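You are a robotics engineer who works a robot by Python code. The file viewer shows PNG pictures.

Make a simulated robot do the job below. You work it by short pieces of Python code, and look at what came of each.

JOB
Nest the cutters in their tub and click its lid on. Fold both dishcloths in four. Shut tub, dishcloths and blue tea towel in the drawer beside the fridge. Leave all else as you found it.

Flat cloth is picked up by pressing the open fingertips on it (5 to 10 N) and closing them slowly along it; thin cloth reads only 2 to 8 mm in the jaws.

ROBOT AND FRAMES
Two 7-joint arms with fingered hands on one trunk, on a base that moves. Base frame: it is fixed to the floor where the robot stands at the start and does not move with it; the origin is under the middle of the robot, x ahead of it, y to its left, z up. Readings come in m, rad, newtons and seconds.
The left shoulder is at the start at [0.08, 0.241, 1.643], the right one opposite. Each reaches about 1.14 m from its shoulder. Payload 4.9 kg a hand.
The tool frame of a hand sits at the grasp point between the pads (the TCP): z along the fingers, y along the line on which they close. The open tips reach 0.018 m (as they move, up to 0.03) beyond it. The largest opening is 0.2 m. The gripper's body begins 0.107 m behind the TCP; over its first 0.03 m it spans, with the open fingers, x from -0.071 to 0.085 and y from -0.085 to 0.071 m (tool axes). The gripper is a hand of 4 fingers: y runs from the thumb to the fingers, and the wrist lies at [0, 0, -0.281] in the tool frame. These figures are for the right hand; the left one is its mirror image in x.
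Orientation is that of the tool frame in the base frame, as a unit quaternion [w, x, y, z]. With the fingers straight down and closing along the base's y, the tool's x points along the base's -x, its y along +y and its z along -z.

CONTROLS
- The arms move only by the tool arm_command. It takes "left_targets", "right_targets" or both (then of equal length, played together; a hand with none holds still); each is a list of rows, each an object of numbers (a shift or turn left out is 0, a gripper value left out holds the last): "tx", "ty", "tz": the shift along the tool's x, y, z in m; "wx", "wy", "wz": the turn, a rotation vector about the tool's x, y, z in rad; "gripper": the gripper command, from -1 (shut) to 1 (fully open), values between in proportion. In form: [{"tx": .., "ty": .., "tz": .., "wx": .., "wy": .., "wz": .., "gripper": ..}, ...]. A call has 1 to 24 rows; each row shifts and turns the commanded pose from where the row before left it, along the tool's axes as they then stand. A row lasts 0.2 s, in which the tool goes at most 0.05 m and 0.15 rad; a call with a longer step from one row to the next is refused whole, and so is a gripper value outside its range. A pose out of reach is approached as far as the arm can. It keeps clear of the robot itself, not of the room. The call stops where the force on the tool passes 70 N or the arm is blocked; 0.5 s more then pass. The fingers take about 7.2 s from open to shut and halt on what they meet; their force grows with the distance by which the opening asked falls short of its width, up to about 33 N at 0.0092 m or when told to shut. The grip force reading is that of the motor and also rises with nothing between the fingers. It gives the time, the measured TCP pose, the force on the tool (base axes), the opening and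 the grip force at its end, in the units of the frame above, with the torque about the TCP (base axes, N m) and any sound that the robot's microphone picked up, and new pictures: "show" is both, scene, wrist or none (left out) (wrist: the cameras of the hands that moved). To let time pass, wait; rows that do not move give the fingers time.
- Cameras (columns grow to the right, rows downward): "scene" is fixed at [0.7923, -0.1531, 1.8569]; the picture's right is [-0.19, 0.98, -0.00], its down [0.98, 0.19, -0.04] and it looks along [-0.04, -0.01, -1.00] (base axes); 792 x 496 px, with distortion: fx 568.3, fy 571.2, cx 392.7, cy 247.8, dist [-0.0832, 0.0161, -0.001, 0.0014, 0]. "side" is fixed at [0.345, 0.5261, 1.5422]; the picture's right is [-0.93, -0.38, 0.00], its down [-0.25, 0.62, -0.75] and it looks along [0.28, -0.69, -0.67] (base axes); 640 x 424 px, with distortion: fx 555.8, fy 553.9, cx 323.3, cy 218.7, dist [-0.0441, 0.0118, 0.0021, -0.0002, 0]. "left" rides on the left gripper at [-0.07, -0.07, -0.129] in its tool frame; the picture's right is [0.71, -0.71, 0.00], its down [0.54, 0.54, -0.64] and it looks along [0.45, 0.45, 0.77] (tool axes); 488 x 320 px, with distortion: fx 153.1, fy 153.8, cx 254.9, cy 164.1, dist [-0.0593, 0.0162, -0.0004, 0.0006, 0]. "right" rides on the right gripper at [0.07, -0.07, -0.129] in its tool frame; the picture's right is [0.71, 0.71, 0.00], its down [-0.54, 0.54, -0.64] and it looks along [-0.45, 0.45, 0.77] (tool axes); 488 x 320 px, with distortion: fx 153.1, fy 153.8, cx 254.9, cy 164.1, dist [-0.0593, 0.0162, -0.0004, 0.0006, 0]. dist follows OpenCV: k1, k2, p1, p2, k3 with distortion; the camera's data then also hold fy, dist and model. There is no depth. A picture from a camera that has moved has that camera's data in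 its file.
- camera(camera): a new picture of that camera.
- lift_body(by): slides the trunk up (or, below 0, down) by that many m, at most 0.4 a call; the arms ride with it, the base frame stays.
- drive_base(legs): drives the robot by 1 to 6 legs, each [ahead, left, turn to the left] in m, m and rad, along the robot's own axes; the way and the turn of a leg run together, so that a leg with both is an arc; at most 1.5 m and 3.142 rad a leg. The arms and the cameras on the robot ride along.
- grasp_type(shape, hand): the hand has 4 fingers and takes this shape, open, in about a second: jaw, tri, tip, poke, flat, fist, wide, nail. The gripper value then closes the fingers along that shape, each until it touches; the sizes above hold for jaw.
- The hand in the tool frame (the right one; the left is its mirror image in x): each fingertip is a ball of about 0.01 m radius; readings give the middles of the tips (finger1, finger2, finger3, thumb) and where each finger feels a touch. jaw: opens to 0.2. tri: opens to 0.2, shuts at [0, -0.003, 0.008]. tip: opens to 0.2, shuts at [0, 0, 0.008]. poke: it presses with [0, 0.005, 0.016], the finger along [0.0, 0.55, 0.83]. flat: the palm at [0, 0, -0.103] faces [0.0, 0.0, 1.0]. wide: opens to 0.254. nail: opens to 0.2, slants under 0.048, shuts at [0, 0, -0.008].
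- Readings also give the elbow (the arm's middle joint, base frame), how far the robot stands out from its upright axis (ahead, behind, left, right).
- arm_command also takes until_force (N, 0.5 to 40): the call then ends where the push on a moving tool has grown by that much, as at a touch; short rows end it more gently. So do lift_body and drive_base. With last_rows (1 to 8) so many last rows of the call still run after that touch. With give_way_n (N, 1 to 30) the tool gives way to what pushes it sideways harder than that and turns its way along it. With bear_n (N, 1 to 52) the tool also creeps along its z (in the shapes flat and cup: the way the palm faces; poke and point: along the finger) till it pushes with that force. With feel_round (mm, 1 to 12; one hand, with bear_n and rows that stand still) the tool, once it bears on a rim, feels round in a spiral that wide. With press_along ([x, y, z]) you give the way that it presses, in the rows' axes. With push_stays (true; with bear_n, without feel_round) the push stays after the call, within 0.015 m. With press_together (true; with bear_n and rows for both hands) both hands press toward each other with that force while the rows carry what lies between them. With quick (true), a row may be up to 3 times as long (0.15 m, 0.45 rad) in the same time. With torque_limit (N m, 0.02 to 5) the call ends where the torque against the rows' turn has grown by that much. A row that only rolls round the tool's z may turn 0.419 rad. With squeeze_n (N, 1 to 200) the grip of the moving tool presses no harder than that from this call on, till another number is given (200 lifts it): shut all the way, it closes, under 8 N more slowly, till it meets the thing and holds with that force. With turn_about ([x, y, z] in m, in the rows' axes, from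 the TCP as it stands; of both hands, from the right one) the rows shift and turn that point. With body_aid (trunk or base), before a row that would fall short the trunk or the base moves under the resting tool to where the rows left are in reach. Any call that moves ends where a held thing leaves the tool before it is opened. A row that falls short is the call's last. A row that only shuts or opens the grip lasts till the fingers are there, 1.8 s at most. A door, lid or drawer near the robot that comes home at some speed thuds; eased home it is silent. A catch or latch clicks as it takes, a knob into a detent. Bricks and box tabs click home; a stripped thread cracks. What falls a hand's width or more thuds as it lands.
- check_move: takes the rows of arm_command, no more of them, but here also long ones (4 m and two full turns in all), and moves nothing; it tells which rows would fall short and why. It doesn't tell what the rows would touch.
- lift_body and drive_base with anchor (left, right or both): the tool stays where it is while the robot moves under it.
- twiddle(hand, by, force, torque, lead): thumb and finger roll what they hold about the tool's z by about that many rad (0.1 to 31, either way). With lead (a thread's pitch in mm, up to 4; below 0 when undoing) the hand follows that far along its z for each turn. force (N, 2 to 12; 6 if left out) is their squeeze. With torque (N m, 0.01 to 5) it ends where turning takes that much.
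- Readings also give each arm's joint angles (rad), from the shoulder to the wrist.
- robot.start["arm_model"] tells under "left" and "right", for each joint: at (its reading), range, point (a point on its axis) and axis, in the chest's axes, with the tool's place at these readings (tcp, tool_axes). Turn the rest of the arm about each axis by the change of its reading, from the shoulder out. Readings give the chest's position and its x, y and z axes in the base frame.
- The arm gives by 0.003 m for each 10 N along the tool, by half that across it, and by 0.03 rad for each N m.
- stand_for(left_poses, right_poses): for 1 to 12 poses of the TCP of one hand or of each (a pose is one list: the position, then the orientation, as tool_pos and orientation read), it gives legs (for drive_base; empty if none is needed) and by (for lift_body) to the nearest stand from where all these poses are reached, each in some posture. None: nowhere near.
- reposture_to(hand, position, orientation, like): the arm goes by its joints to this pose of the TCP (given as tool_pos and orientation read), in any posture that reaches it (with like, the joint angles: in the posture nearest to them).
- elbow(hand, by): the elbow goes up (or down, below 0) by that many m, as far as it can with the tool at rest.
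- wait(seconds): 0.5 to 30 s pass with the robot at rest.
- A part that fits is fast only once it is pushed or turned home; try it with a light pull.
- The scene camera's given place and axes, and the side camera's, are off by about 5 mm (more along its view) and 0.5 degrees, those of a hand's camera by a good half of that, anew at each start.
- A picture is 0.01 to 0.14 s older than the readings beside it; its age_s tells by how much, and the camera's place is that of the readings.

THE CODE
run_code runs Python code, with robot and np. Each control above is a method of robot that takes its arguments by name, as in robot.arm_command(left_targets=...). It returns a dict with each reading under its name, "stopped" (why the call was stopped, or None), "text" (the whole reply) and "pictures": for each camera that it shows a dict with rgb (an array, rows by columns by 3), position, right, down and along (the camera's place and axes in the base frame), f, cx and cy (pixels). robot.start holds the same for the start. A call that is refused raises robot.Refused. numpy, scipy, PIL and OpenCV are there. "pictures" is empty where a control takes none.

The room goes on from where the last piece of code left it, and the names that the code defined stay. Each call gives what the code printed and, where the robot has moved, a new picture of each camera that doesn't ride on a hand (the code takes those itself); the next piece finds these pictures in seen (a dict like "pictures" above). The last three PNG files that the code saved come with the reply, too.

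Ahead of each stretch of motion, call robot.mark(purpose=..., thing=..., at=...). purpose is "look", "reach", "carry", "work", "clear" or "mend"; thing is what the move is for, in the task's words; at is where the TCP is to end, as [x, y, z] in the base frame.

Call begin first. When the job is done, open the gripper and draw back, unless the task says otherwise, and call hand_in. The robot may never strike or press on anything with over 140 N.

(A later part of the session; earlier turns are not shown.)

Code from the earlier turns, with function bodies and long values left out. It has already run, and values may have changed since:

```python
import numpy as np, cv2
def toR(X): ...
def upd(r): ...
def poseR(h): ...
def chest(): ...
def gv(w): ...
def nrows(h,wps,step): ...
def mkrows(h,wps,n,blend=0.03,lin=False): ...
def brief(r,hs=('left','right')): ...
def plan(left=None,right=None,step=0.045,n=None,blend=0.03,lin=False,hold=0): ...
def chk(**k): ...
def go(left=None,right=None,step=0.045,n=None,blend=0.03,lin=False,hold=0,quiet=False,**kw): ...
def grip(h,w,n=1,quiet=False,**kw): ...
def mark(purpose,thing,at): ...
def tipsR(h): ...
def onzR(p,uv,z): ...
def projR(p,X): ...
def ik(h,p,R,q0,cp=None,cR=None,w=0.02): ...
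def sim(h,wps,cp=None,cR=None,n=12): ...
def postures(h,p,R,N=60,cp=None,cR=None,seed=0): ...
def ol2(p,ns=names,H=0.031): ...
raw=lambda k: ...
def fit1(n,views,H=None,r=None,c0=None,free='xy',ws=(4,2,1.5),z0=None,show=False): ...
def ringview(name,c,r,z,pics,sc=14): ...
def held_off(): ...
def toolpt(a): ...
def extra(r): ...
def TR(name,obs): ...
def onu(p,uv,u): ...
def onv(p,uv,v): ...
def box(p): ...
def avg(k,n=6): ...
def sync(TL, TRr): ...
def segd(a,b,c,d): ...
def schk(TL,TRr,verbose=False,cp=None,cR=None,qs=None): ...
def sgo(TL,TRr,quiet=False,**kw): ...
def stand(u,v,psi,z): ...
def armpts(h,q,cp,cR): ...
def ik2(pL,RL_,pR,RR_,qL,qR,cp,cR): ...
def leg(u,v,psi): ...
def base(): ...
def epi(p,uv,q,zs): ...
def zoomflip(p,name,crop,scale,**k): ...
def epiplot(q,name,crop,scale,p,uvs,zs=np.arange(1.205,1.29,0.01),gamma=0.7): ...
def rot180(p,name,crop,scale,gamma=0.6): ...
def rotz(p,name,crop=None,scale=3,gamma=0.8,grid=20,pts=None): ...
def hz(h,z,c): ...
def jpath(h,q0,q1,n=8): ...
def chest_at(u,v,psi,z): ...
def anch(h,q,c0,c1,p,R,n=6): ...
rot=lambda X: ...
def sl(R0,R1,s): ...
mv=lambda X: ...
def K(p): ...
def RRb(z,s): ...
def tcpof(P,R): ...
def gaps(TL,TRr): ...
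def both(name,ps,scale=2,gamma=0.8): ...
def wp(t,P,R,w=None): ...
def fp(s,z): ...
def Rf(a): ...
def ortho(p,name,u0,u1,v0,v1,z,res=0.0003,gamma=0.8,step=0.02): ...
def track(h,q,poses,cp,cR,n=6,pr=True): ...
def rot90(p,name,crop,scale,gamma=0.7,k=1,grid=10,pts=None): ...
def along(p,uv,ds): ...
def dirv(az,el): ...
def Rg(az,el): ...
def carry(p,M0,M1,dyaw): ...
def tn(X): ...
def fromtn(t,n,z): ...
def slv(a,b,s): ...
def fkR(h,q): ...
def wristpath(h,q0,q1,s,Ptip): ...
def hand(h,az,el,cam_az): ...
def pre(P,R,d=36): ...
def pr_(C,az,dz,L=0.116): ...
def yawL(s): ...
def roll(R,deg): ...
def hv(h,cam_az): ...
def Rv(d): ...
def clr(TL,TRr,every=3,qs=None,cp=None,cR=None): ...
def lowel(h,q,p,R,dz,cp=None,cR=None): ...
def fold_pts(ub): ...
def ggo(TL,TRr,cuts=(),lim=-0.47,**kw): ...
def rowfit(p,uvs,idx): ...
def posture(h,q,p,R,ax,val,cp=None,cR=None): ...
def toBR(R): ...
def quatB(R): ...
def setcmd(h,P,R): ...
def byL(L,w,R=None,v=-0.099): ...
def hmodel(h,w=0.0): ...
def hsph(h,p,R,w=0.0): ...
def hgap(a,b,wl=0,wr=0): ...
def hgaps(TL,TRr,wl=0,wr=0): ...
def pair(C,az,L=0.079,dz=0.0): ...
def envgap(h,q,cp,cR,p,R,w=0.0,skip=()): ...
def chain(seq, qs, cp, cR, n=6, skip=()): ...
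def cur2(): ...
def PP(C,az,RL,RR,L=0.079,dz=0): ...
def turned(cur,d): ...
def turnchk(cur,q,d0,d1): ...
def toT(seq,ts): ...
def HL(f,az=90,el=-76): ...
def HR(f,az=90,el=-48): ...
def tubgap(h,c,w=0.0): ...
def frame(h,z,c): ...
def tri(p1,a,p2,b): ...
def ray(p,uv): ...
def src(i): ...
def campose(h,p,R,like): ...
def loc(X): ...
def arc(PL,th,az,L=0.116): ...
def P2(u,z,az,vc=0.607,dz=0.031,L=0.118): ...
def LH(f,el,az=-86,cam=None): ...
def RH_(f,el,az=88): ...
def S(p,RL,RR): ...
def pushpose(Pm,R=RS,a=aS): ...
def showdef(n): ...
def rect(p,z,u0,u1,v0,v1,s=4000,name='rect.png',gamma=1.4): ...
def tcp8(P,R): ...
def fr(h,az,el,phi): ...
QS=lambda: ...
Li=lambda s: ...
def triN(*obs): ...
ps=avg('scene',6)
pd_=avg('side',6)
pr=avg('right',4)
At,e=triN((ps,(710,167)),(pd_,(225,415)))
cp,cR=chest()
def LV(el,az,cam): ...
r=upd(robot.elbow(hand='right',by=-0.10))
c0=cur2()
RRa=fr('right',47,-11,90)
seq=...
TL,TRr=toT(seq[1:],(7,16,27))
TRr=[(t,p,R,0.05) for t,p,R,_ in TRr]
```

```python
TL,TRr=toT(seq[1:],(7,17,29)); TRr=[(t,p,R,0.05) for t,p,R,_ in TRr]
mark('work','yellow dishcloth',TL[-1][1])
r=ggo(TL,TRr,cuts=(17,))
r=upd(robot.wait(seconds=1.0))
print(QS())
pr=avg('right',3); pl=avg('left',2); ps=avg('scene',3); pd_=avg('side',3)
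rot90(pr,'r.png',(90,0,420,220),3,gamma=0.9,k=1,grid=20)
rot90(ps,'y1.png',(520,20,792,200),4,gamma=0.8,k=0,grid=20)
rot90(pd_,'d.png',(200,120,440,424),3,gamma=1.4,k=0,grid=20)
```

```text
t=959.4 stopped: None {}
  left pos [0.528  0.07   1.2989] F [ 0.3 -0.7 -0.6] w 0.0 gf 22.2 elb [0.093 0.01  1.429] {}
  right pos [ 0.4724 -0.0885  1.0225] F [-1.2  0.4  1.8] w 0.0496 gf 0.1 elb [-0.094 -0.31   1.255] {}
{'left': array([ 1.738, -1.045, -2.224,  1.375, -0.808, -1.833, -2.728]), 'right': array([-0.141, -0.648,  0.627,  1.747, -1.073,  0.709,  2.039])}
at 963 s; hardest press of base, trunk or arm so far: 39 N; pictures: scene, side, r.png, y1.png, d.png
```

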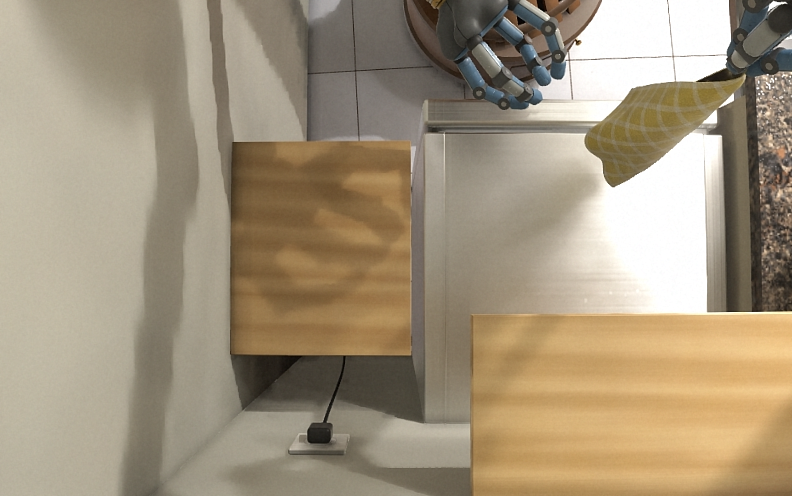

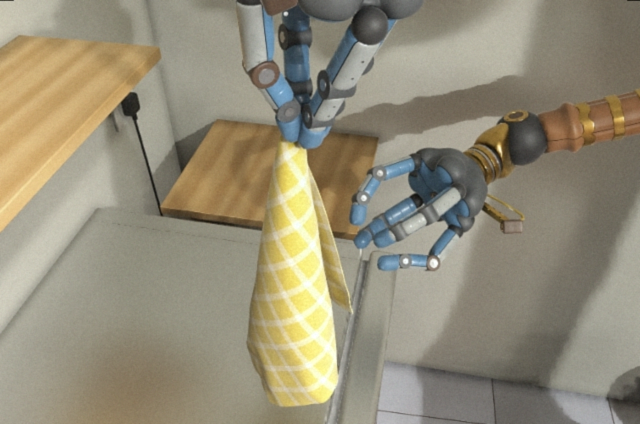

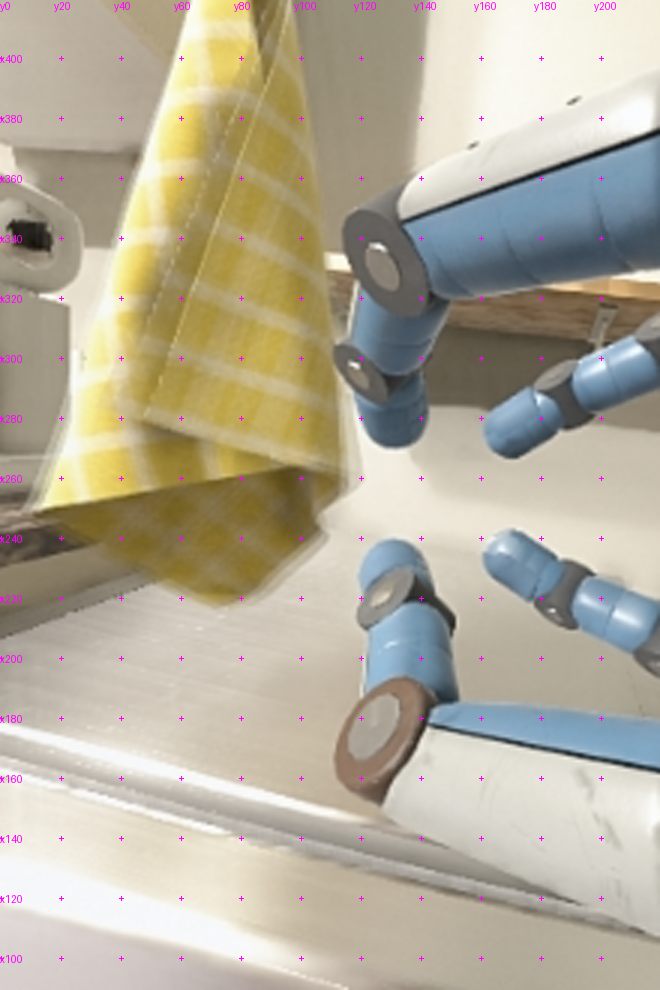

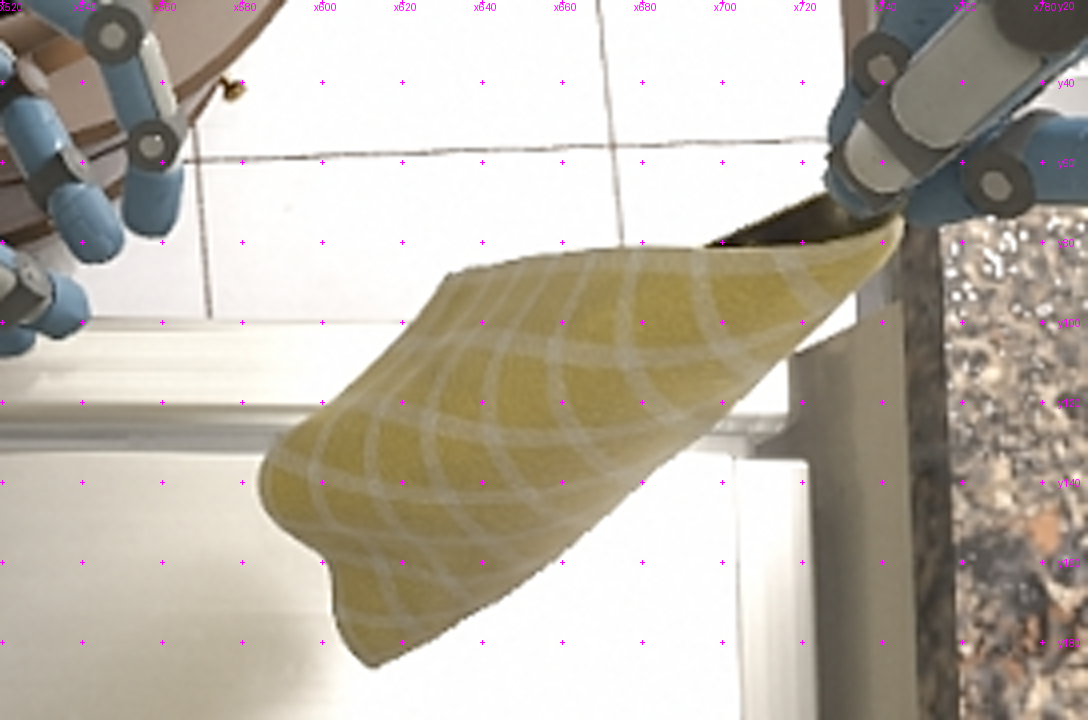

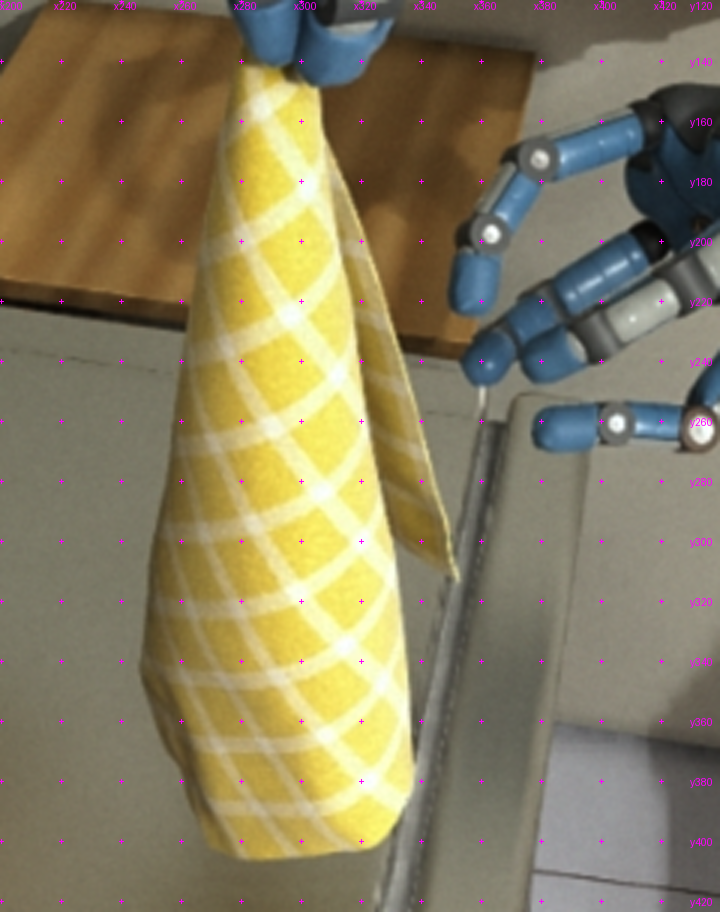

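```python
r=upd(robot.wait(seconds=1.5))
pr=avg('right',3); pl=avg('left',2); ps=avg('scene',3); pd_=avg('side',3)
rot90(pr,'r.png',(200,0,420,130),5,gamma=1.0,k=1,grid=10)
rot90(ps,'y1.png',(570,50,760,200),5,gamma=0.8,k=0,grid=10)
rot90(pd_,'d.png',(235,230,380,415),5,gamma=1.4,k=0,grid=10)
```

```text
at 966 s; hardest press of base, trunk or arm so far: 39 N; pictures: scene, side, r.png, y1.png, d.png
```

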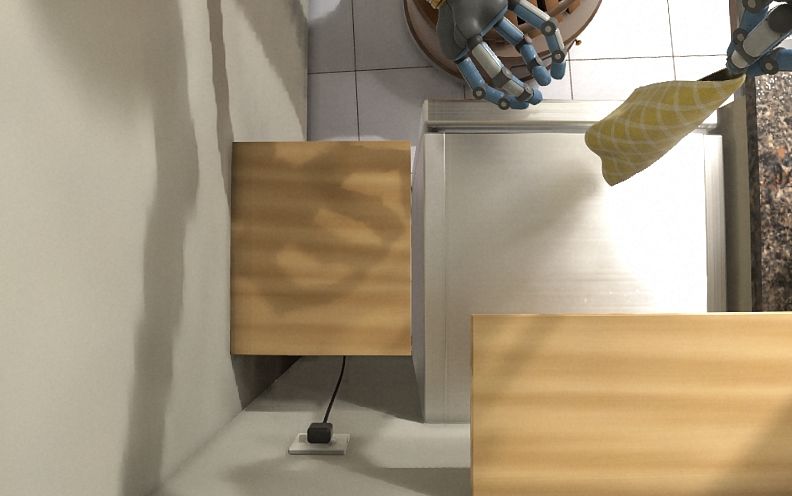

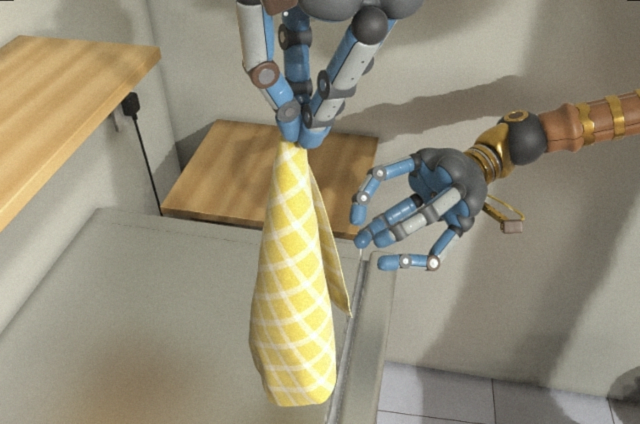

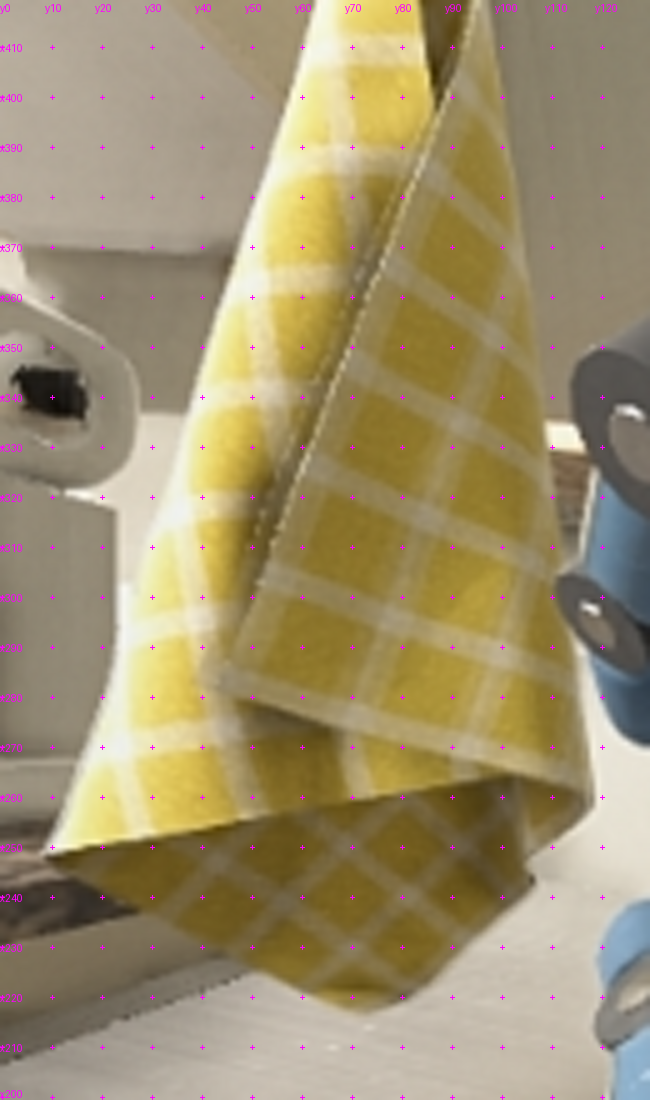

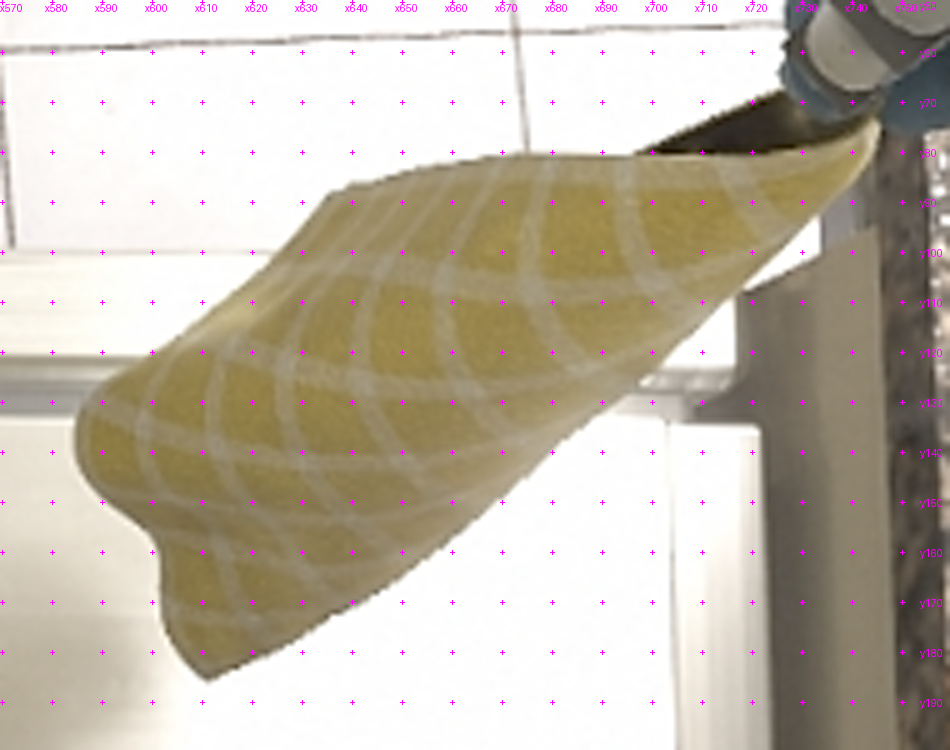

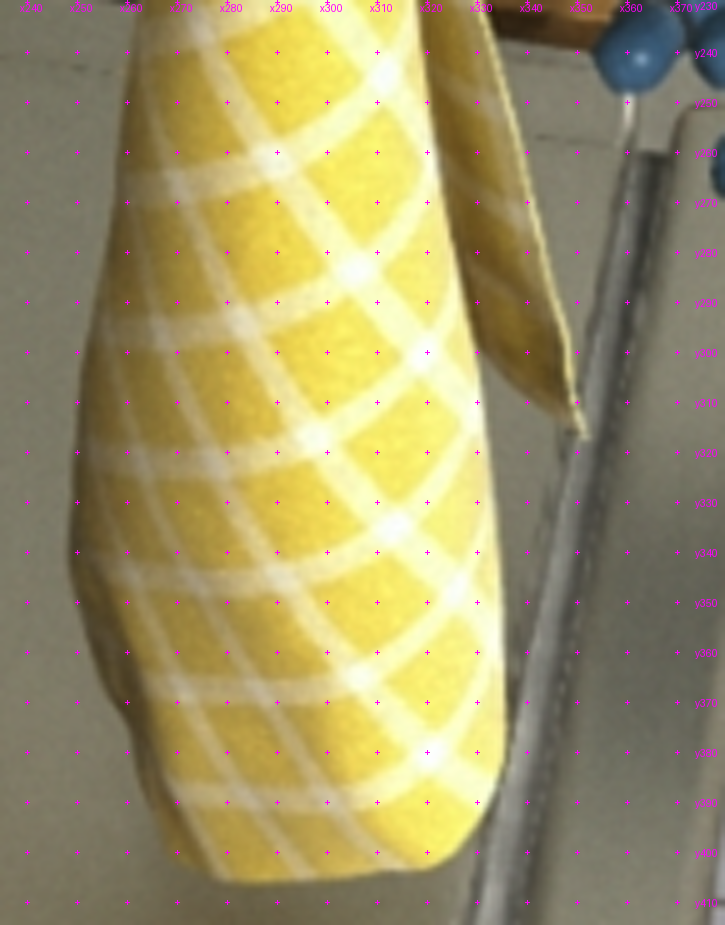

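```python
At,e=triN((ps,(636,88)),(pd_,(351.5,317.5)),(pr,(283,42))); print('A',At,e, np.linalg.norm(At-tipsR('left').mean(0)))
print('up s1',triN((ps,(646,86)),(pr,(304,50)),(pd_,(347,296))))
print('up s2',triN((ps,(657,82)),(pr,(327,58)),(pd_,(340,272))))
print('bot s1',triN((ps,(625,98)),(pr,(275,70))))
print('bot s1b',triN((pd_,(337,307)),(pr,(275,70))))
print('bot s2',triN((ps,(613,112)),(pr,(269,93))))
print('bot s3',triN((ps,(600,121)),(pr,(262,113))))
print('left lobe',triN((pd_,(325,400)),(pr,(248,9))))
print('pinch',tipsR('left').mean(0))
```

```text
A [0.482  0.0599 1.0356] [0.0005, 0.0007, 0.0009] 0.25622005728950475
up s1 (array([0.4894, 0.0583, 1.0657]), [0.0028, 0.0033, 0.0033])
up s2 (array([0.4975, 0.057 , 1.0993]), [0.0051, 0.006, 0.0049])
bot s1 (array([0.4992, 0.0406, 1.0304]), [0.0045, 0.0045])
bot s1b (array([0.5028, 0.0398, 1.0274]), [0.0013, 0.0013])
bot s2 (array([0.5196, 0.0216, 1.025 ]), [0.0066, 0.0066])
bot s3 (array([ 0.5326, -0.0001,  1.0183]), [0.0102, 0.0102])
left lobe (array([0.4974, 0.1335, 0.9769]), [0.0003, 0.0003])
pinch [0.5299 0.0691 1.2871]
at 966 s; hardest press of base, trunk or arm so far: 39 N; pictures: none, as the robot has not moved
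```

```python
c0=cur2()
RRa=fr('right',42,-11,90)
seq=[c0,((c0[0][0],LV(-80,0,147)),(np.array((0.475,-0.035,1.045)),RRa))]
q=chain(seq,QS(),cp,cR)
TL,TRr=toT(seq[1:],(13,)); TRr=[(t,p,R,0.04) for t,p,R,_ in TRr]
mark('reach','yellow dishcloth',TRr[-1][1])
r=ggo(TL,TRr)
r=upd(robot.wait(seconds=2.5))
pr=avg('right',3); ps=avg('scene',3); pd_=avg('side',3)
rot90(pr,'r.png',(190,30,380,190),5,gamma=1.0,k=1,grid=10)
rot90(ps,'y1.png',(540,50,760,200),5,gamma=0.8,k=0,grid=10)
rot90(pd_,'d.png',(235,210,400,415),5,gamma=1.4,k=0,grid=10)
```

```text
[ 0.5  -0.01  1.15] hg 0.261 | l [ 1.8 -1.1 -2.2  1.3 -0.8 -1.8 -2.7] e0.00 el[0.09 0.01 1.43] (0.205, 'cab') | r [-0.2 -0.6  0.6  1.7 -1.1  0.7  2. ] e0.00 el[-0.09 -0.31  1.25] (0.131, 'fridge')
[0.5  0.02 1.17] hg 0.220 | l [ 1.7 -1.1 -2.   1.3 -1.  -1.7 -1.7] e0.00 el[ 0.09 -0.02  1.47] (0.218, 'cab') | r [-0.1 -0.7  0.5  1.9 -1.1  0.5  2.1] e0.00 el[-0.11 -0.3   1.26] (0.136, 'fridge')
t=968.7 stopped: None {}
  left pos [0.5274 0.0697 1.2992] F [ 0.1  0.3 -0.3] w 0.0 gf 22.3 elb [ 0.086 -0.023  1.468] {}
  right pos [ 0.467  -0.0417  1.0465] F [-0.6  0.7  1.1] w 0.0401 gf 0.1 elb [-0.114 -0.307  1.263] {}
at 973 s; hardest press of base, trunk or arm so far: 39 N; pictures: scene, side, r.png, y1.png, d.png
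```

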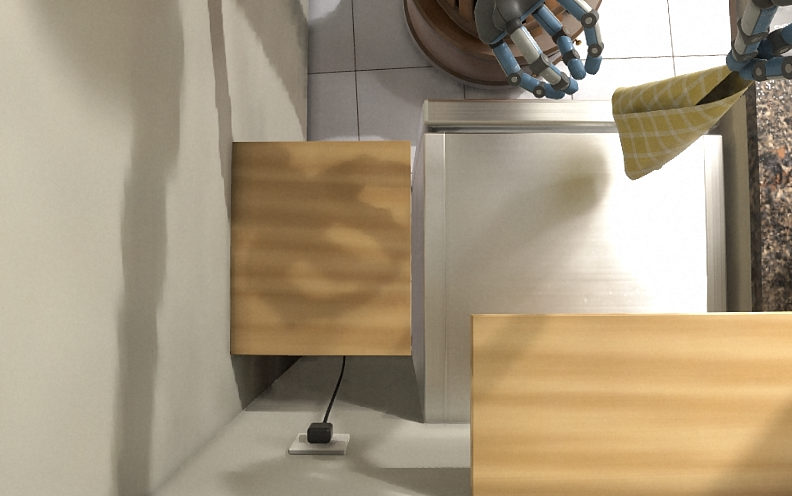

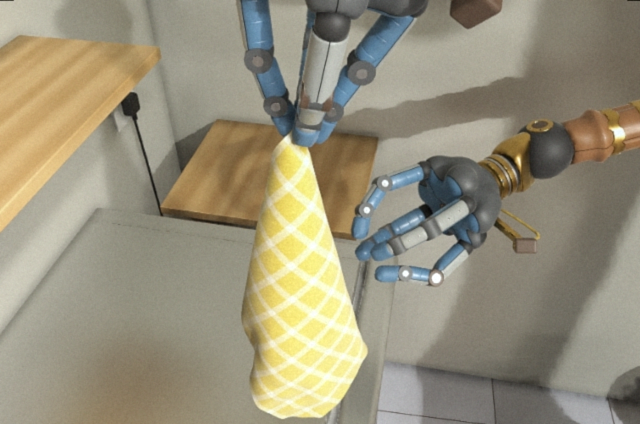

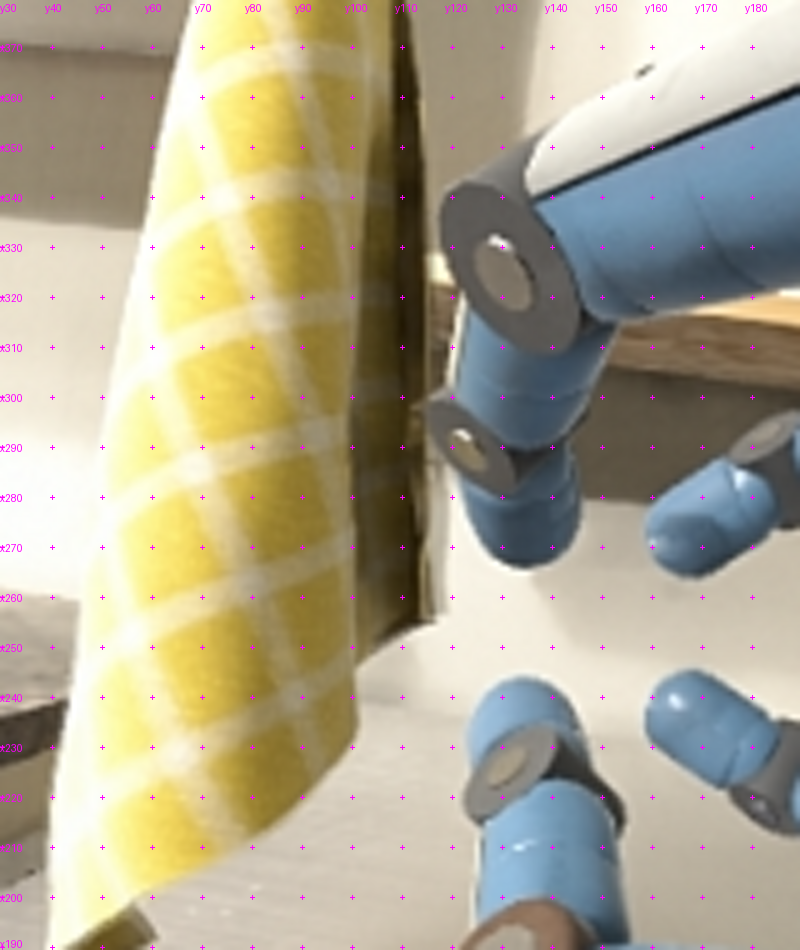

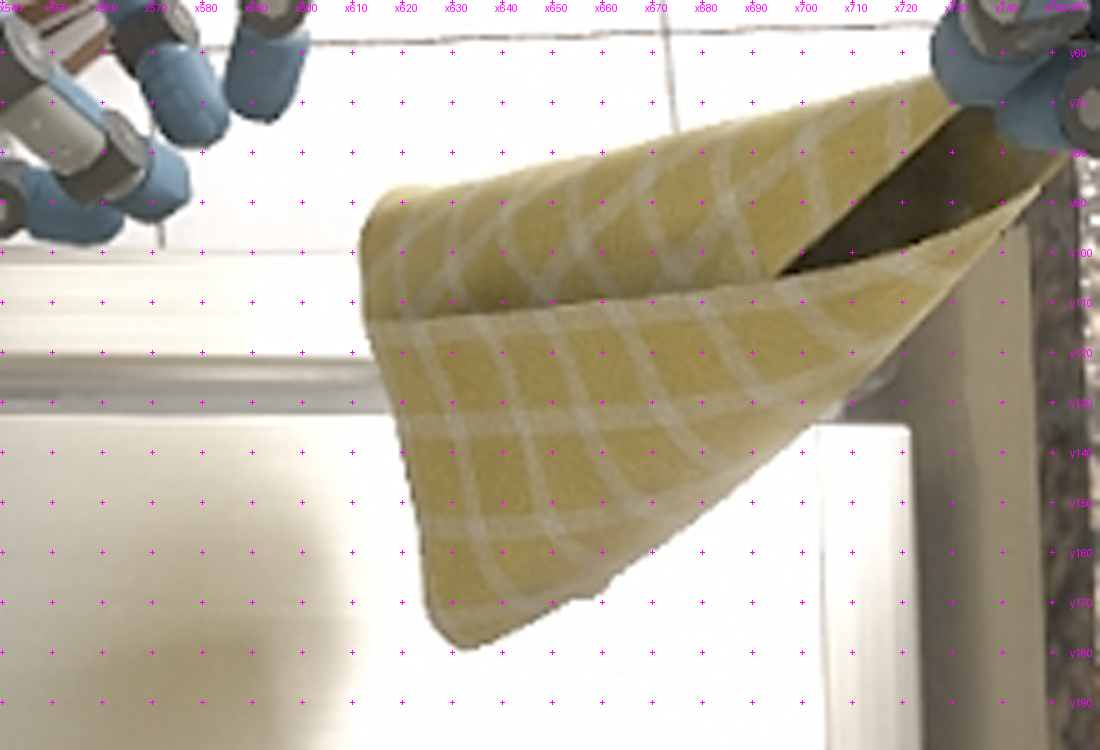

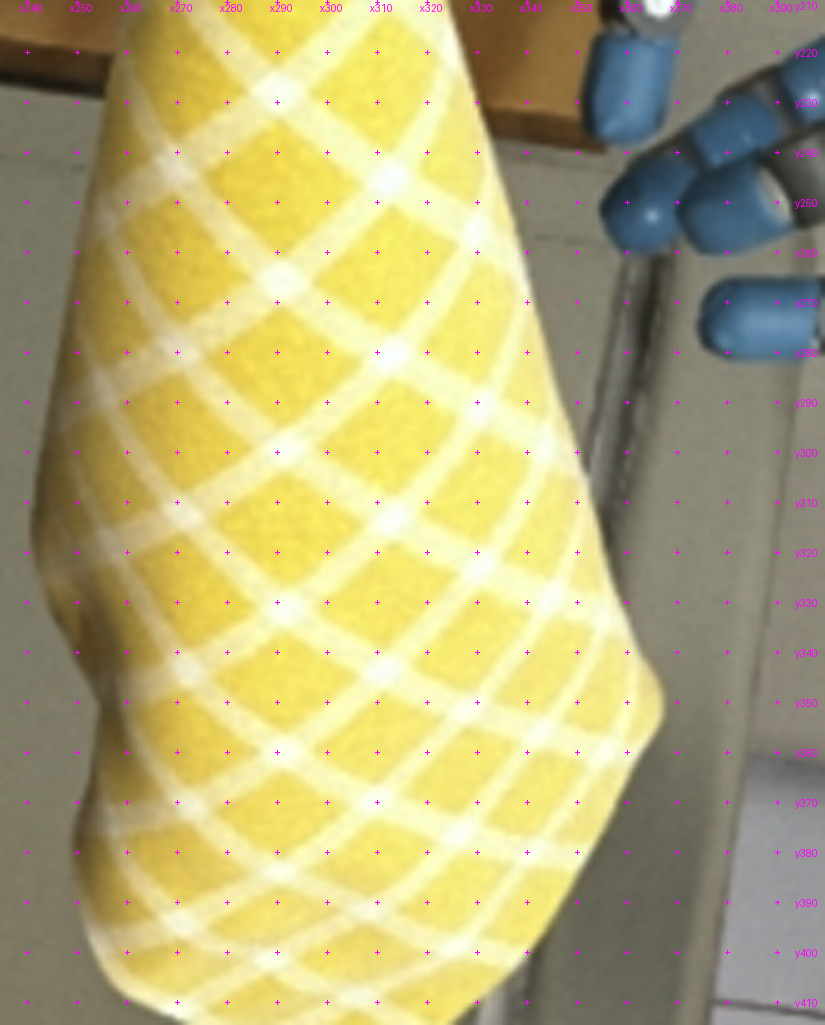

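```python
At,e=triN((ps,(613.5,114.5)),(pr,(255,117))); print('A',At,e)
for z in (1.025,1.035): print(z,np.round(onzR(ps,(613.5,114.5),z),4),np.round(onzR(ps,(619,137),z-0.006),4),np.round(onzR(ps,(622.5,157),z-0.012),4))
print('up s1',triN((ps,(623,113)),(pr,(283,113))))
print('inner',[triN((ps,a),(pr,b)) for a,b in [((630,104),(264,80)),((641,93),(287,69))]])
for px in [(255,117),(251,106),(246,101)]:
    o=toR(pr['position']); d=np.array(onzR(pr,px,0.0))-o; d/=np.linalg.norm(d); print(px,[(o+d*t).round(3).tolist() for t in (0.21,0.24,0.27)])
print(toR(pr['position']))
```

```text
A [0.5225 0.023  1.0316] [0.0028, 0.0028]
1.025 [0.5197 0.0285 1.025 ] [0.5522 0.0383 1.019 ] [0.5812 0.0453 1.013 ]
1.035 [0.5224 0.0246 1.035 ] [0.5545 0.0343 1.029 ] [0.5832 0.0412 1.023 ]
up s1 (array([0.5279, 0.0284, 1.068 ]), [0.003, 0.003])
inner [(array([0.503 , 0.0566, 1.0368]), [0.0074, 0.0074]), (array([0.4926, 0.0634, 1.0637]), [0.0094, 0.0094])]
(255, 117) [[0.505, 0.014, 1.034], [0.533, 0.024, 1.029], [0.561, 0.034, 1.023]]
(251, 106) [[0.499, 0.026, 1.028], [0.527, 0.038, 1.022], [0.554, 0.049, 1.015]]
(246, 101) [[0.496, 0.031, 1.021], [0.522, 0.043, 1.014], [0.549, 0.055, 1.007]]
[ 0.3103 -0.0537  1.0718]
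at 973 s; hardest press of base, trunk or arm so far: 39 N; pictures: none, as the robot has not moved
```

```python
RRa=fr('right',38,-11,90)
PA_=np.array([0.5365,0.0275,1.043])
TRr=[(5,tcp8(PA_-0.038*dirv(22,0),RRa),RRa,0.038),(10,tcp8(PA_,RRa),RRa,0.038)]
mark('reach','yellow dishcloth',TRr[-1][1])
r=ggo(None,TRr)
pr=avg('right',3); ps=avg('scene',3)
T4=tipsR('right'); c=T4.mean(0); print(c)
rot90(pr,'r.png',(205,95,305,195),9,gamma=1.0,k=1,grid=5,pts=[projR(pr,c)])
rot90(ps,'y1.png',(570,60,690,170),8,gamma=0.8,k=0,grid=10,pts=[projR(ps,c)])
```

```text
t=974.9 stopped: None {}
  right pos [0.5298 0.0215 1.0448] F [-0.8 -0.3  0.2] w 0.0384 gf 0.1 elb [-0.059 -0.285  1.231] {}
[0.5358 0.0265 1.0438]
at 976 s; hardest press of base, trunk or arm so far: 39 N; pictures: scene, side, r.png, y1.png
```

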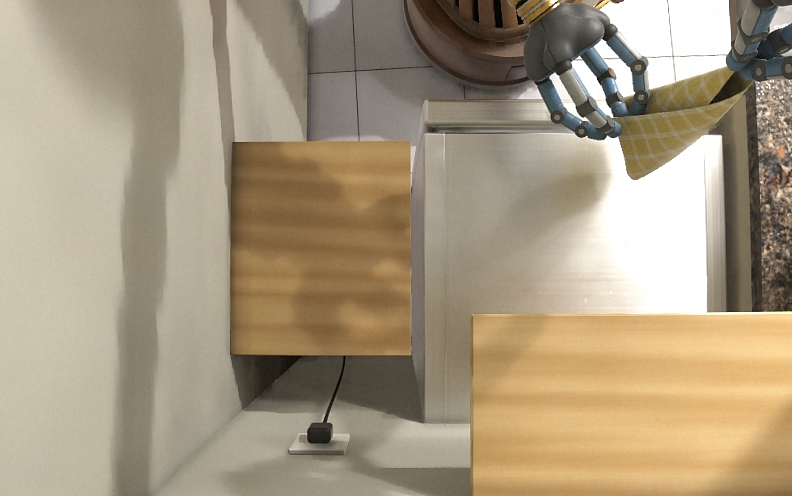

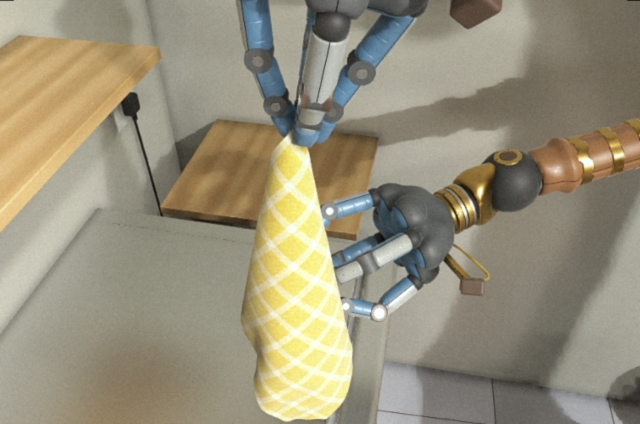

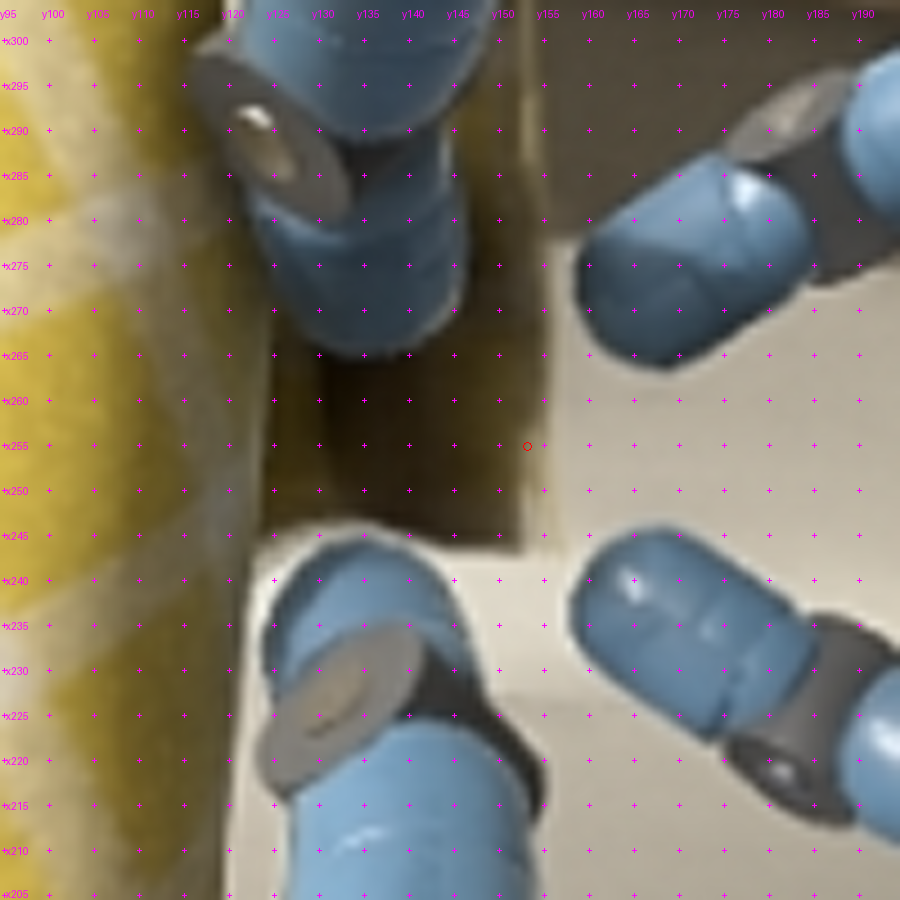

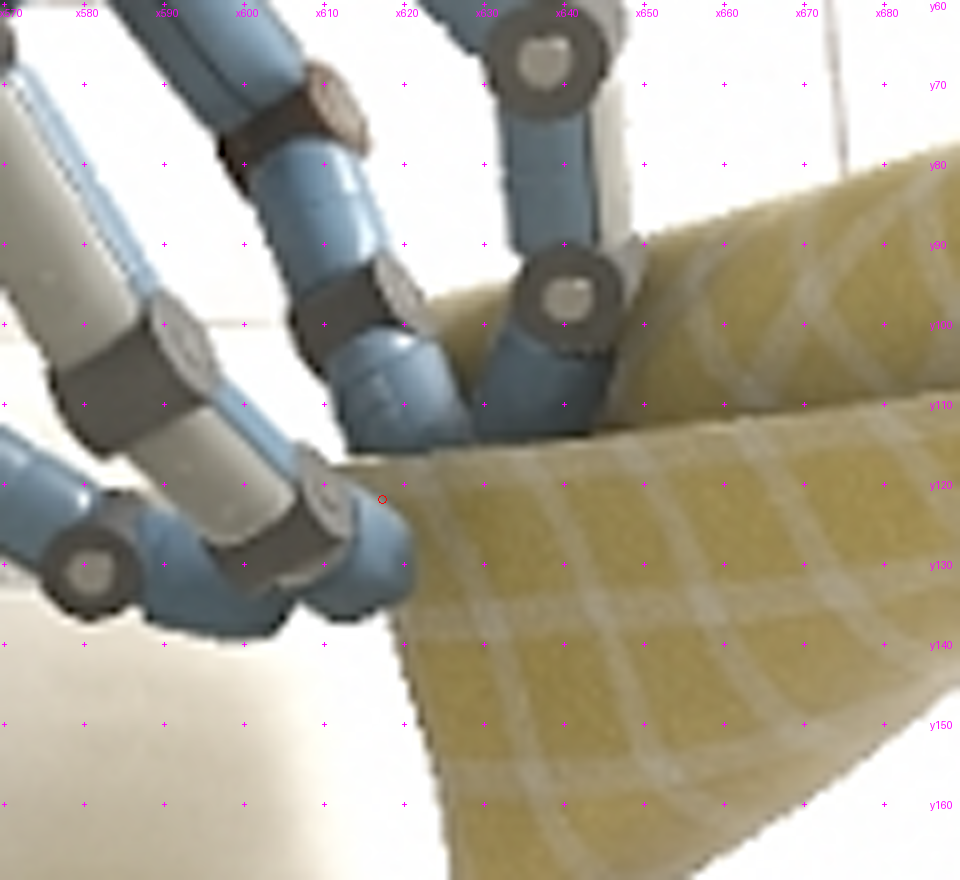

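```python
p,R=poseR('right')
r=ggo(None,[(2,p+0.0055*dirv(25,0),R,0.038)])
r=upd(robot.arm_command(right_targets=[dict(gripper=-1)],squeeze_n=22)); brief(r)
pr=avg('right',2); ps=avg('scene',3)
T4=tipsR('right'); c=T4.mean(0); print(c,QS())
rot90(pr,'r.png',(205,95,325,195),8,gamma=1.0,k=1,grid=10,pts=[projR(pr,c)])
rot90(ps,'y1.png',(570,60,690,170),8,gamma=0.8,k=0,grid=10,pts=[projR(ps,c)])
```

```text
t=977.3 stopped: None {}
  right pos [0.5349 0.0242 1.0449] F [-0.4 -0.2  0.8] w 0.0384 gf 0.1 elb [-0.054 -0.285  1.23 ] {}
t=980.3 stopped: None {}
  left pos [0.5272 0.0698 1.2993] F [ 1.4  1.3 -0.7] w 0.0 gf 22.4 elb [ 0.086 -0.024  1.467] {}
  right pos [0.5344 0.0241 1.0452] F [-1.7  0.4  2. ] w 0.0 gf 21.7 elb [-0.054 -0.285  1.23 ] {}
[0.5446 0.0296 1.0438] {'left': array([ 1.662, -1.154, -2.025,  1.375, -0.988, -1.724, -1.684]), 'right': array([-0.218, -0.545,  0.454,  1.845, -1.262,  0.267,  2.225])}
at 982 s; hardest press of base, trunk or arm so far: 39 N; pictures: scene, side, r.png, y1.png
```

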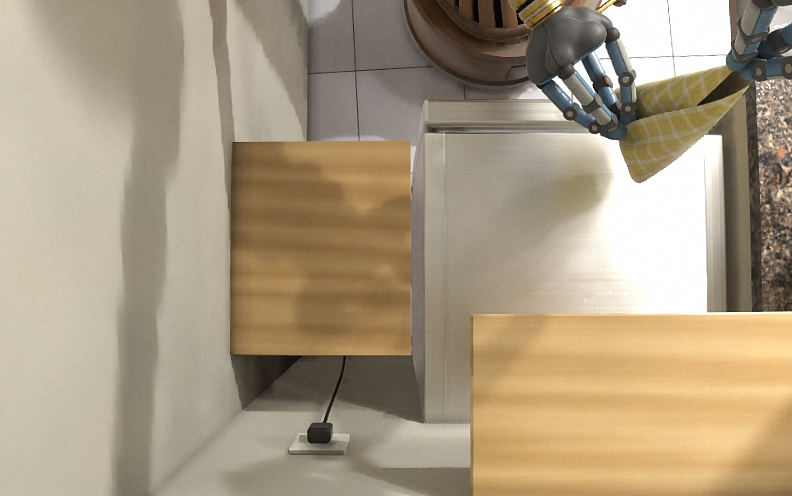

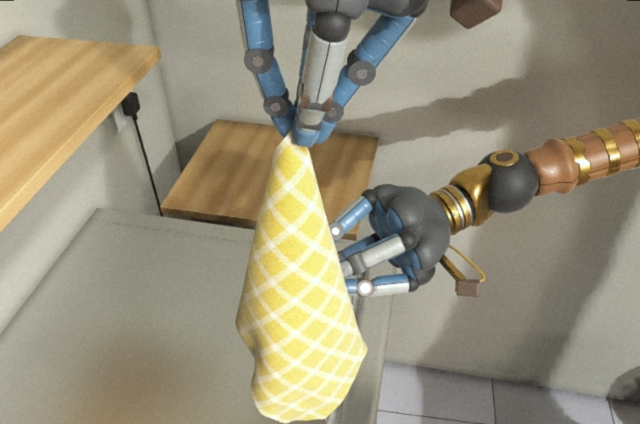

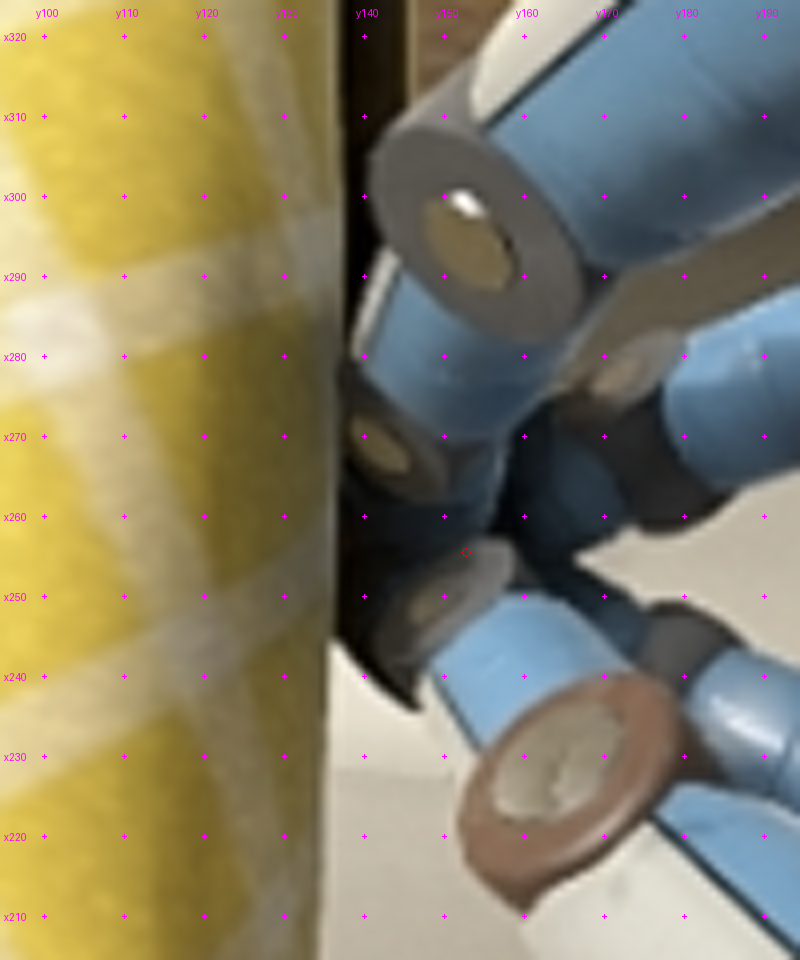

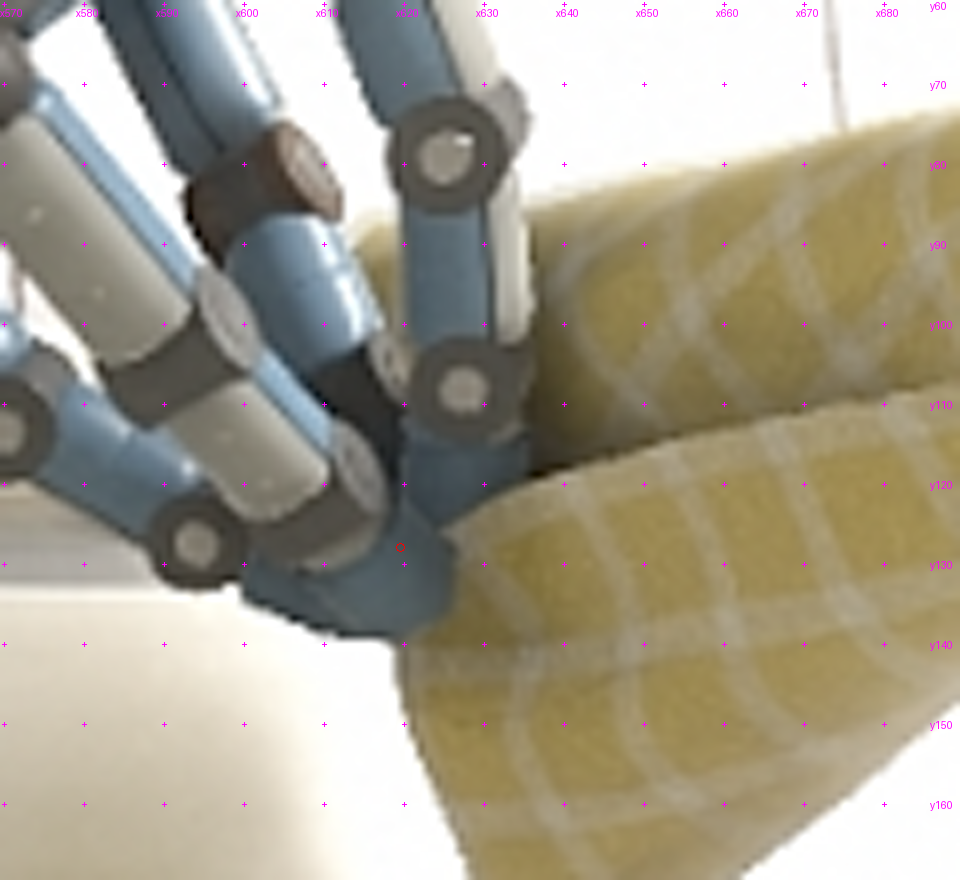

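```python
c0=cur2(); cp,cR=chest()
seq=[c0,((np.array((0.512,0.075,1.278)),LV(-76,0,135)),(np.array((0.59,0.025,1.062)),fr('right',38,-20,103))),
 ((np.array((0.47,0.09,1.245)),LV(-68,0,112)),(np.array((0.655,0.05,1.105)),fr('right',36,-40,145))),
 ((np.array((0.437,0.105,1.195)),LV(-58,-5,93)),(np.array((0.685,0.09,1.15)),fr('right',30,-58,195))),
 ((np.array((0.425,0.11,1.165)),LV(-52,-6,86)),(np.array((0.685,0.11,1.165)),fr('right',22,-68,240)))]
q=chain(seq,QS(),cp,cR)
TL,TRr=toT(seq[1:],(5,13,22,30)); print(gaps(TL,TRr)); schk(TL,TRr,verbose=5)
```

```text
[0.54 0.05 1.17] hg 0.180 | l [ 1.7 -1.2 -2.   1.3 -1.  -1.7 -1.7] e0.00 el[ 0.09 -0.02  1.47] (0.253, 'cab') | r [-0.2 -0.5  0.5  1.8 -1.3  0.3  2.2] e0.00 el[-0.05 -0.29  1.23] (0.154, 'fridge')
[0.55 0.05 1.17] hg 0.132 | l [ 1.6 -1.1 -2.1  1.5 -0.9 -1.7 -1.9] e0.00 el[ 0.06 -0.03  1.43] (0.255, 'cab') | r [-0.3 -0.4  0.6  1.9 -2.1  0.5  2.9] e0.00 el[-0.02 -0.27  1.21] (0.158, 'fridge')
[0.56 0.07 1.18] hg 0.064 | l [ 1.5 -0.8 -2.1  1.8 -0.7 -1.7 -2.3] e0.00 el[-0.   -0.01  1.35] (0.256, 'mixer') | r [-0.4 -0.1  0.9  2.  -2.7  1.1  2.5] e0.00 el[ 0.08 -0.16  1.18] (0.135, 'shelf')
[0.56 0.1  1.17] hg 0.061 | l [ 1.3 -0.6 -2.   1.9 -0.4 -1.6 -2.5] e0.00 el[-0.08  0.05  1.26] (0.239, 'mixer') | r [ 1.1  0.3 -0.9  1.9 -2.9  1.6  2.1] e0.00 el[ 0.23 -0.17  1.22] (0.081, 'shelf')
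[0.56 0.11 1.16] hg 0.102 | l [ 1.2 -0.4 -1.9  2.  -0.3 -1.4 -2.5] e0.00 el[-0.13  0.1   1.22] (0.239, 'mixer') | r [ 1.   0.6 -1.   1.8 -2.7  1.7  1.7] e0.00 el[ 0.32 -0.2   1.27] (0.08, 'shelf')
[0.247, 0.244, 0.24, 0.237, 0.235, 0.233, 0.232, 0.231, 0.231, 0.232, 0.233, 0.234, 0.235, 0.236, 0.238, 0.24, 0.242, 0.244, 0.247, 0.249, 0.251, 0.252, 0.253, 0.254, 0.256, 0.257, 0.258, 0.259, 0.26, 0.26]
left 30 max step 0.008 0.061
right 30 max step 0.014 0.114
min hand gap 0.163
['right hand would fall short: row 22, 23, 24 (row 22: joint 1 at its end (1 is at the shoulder); short by 0.004 m and 0.052 rad; the last pose is in reach with the trunk moved by -0.1 m; with body_aid the robot looks for a place from which the rows are in reach)']
5  [0.51 0.08 1.29] [ 1.6 -1.1 -2.   1.5 -0.9 -1.7 -1.9] 0.00 el [ 0.06 -0.03  1.43] | [0.58 0.02 1.07] [-0.3 -0.4  0.6  1.9 -2.1  0.5  2.9] 0.00 el [-0.02 -0.26  1.21] | 0.31
10  [0.48 0.08 1.27] [ 1.5 -0.9 -2.1  1.7 -0.8 -1.7 -2.2] 0.00 el [ 0.02 -0.02  1.38] | [0.63 0.03 1.09] [-0.3 -0.3  0.7  2.  -2.5  0.9  2.8] 0.00 el [ 0.04 -0.21  1.19] | 0.26
15  [0.46 0.09 1.24] [ 1.5 -0.8 -2.   1.8 -0.7 -1.7 -2.4] 0.00 el [-0.02 -0.    1.33] | [0.66 0.05 1.12] [-0.4  0.   0.8  2.  -2.8  1.3  2.3] 0.00 el [ 0.11 -0.12  1.18] | 0.22
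20  [0.44 0.1  1.21] [ 1.4 -0.6 -2.   1.9 -0.5 -1.6 -2.5] 0.00 el [-0.07  0.03  1.28] | [0.68 0.08 1.15] [ 1.1  0.3 -0.8  1.9 -2.9  1.5  2.2] 0.00 el [ 0.2  -0.16  1.21] | 0.25
25  [0.42 0.11 1.19] [ 1.3 -0.5 -1.9  2.  -0.4 -1.5 -2.5] 0.00 el [-0.11  0.07  1.24] | [0.68 0.1  1.17] [ 1.1  0.4 -1.   1.9 -2.8  1.6  1.9] 0.00 el [ 0.27 -0.19  1.24] | 0.26
30  [0.42 0.11 1.17] [ 1.2 -0.4 -1.9  2.  -0.3 -1.4 -2.5] 0.00 el [-0.13  0.1   1.22] | [0.68 0.11 1.18] [ 1.   0.6 -1.   1.8 -2.7  1.7  1.7] 0.00 el [ 0.32 -0.2   1.27] | 0.28
at 982 s; hardest press of base, trunk or arm so far: 39 N; pictures: scene, side
```

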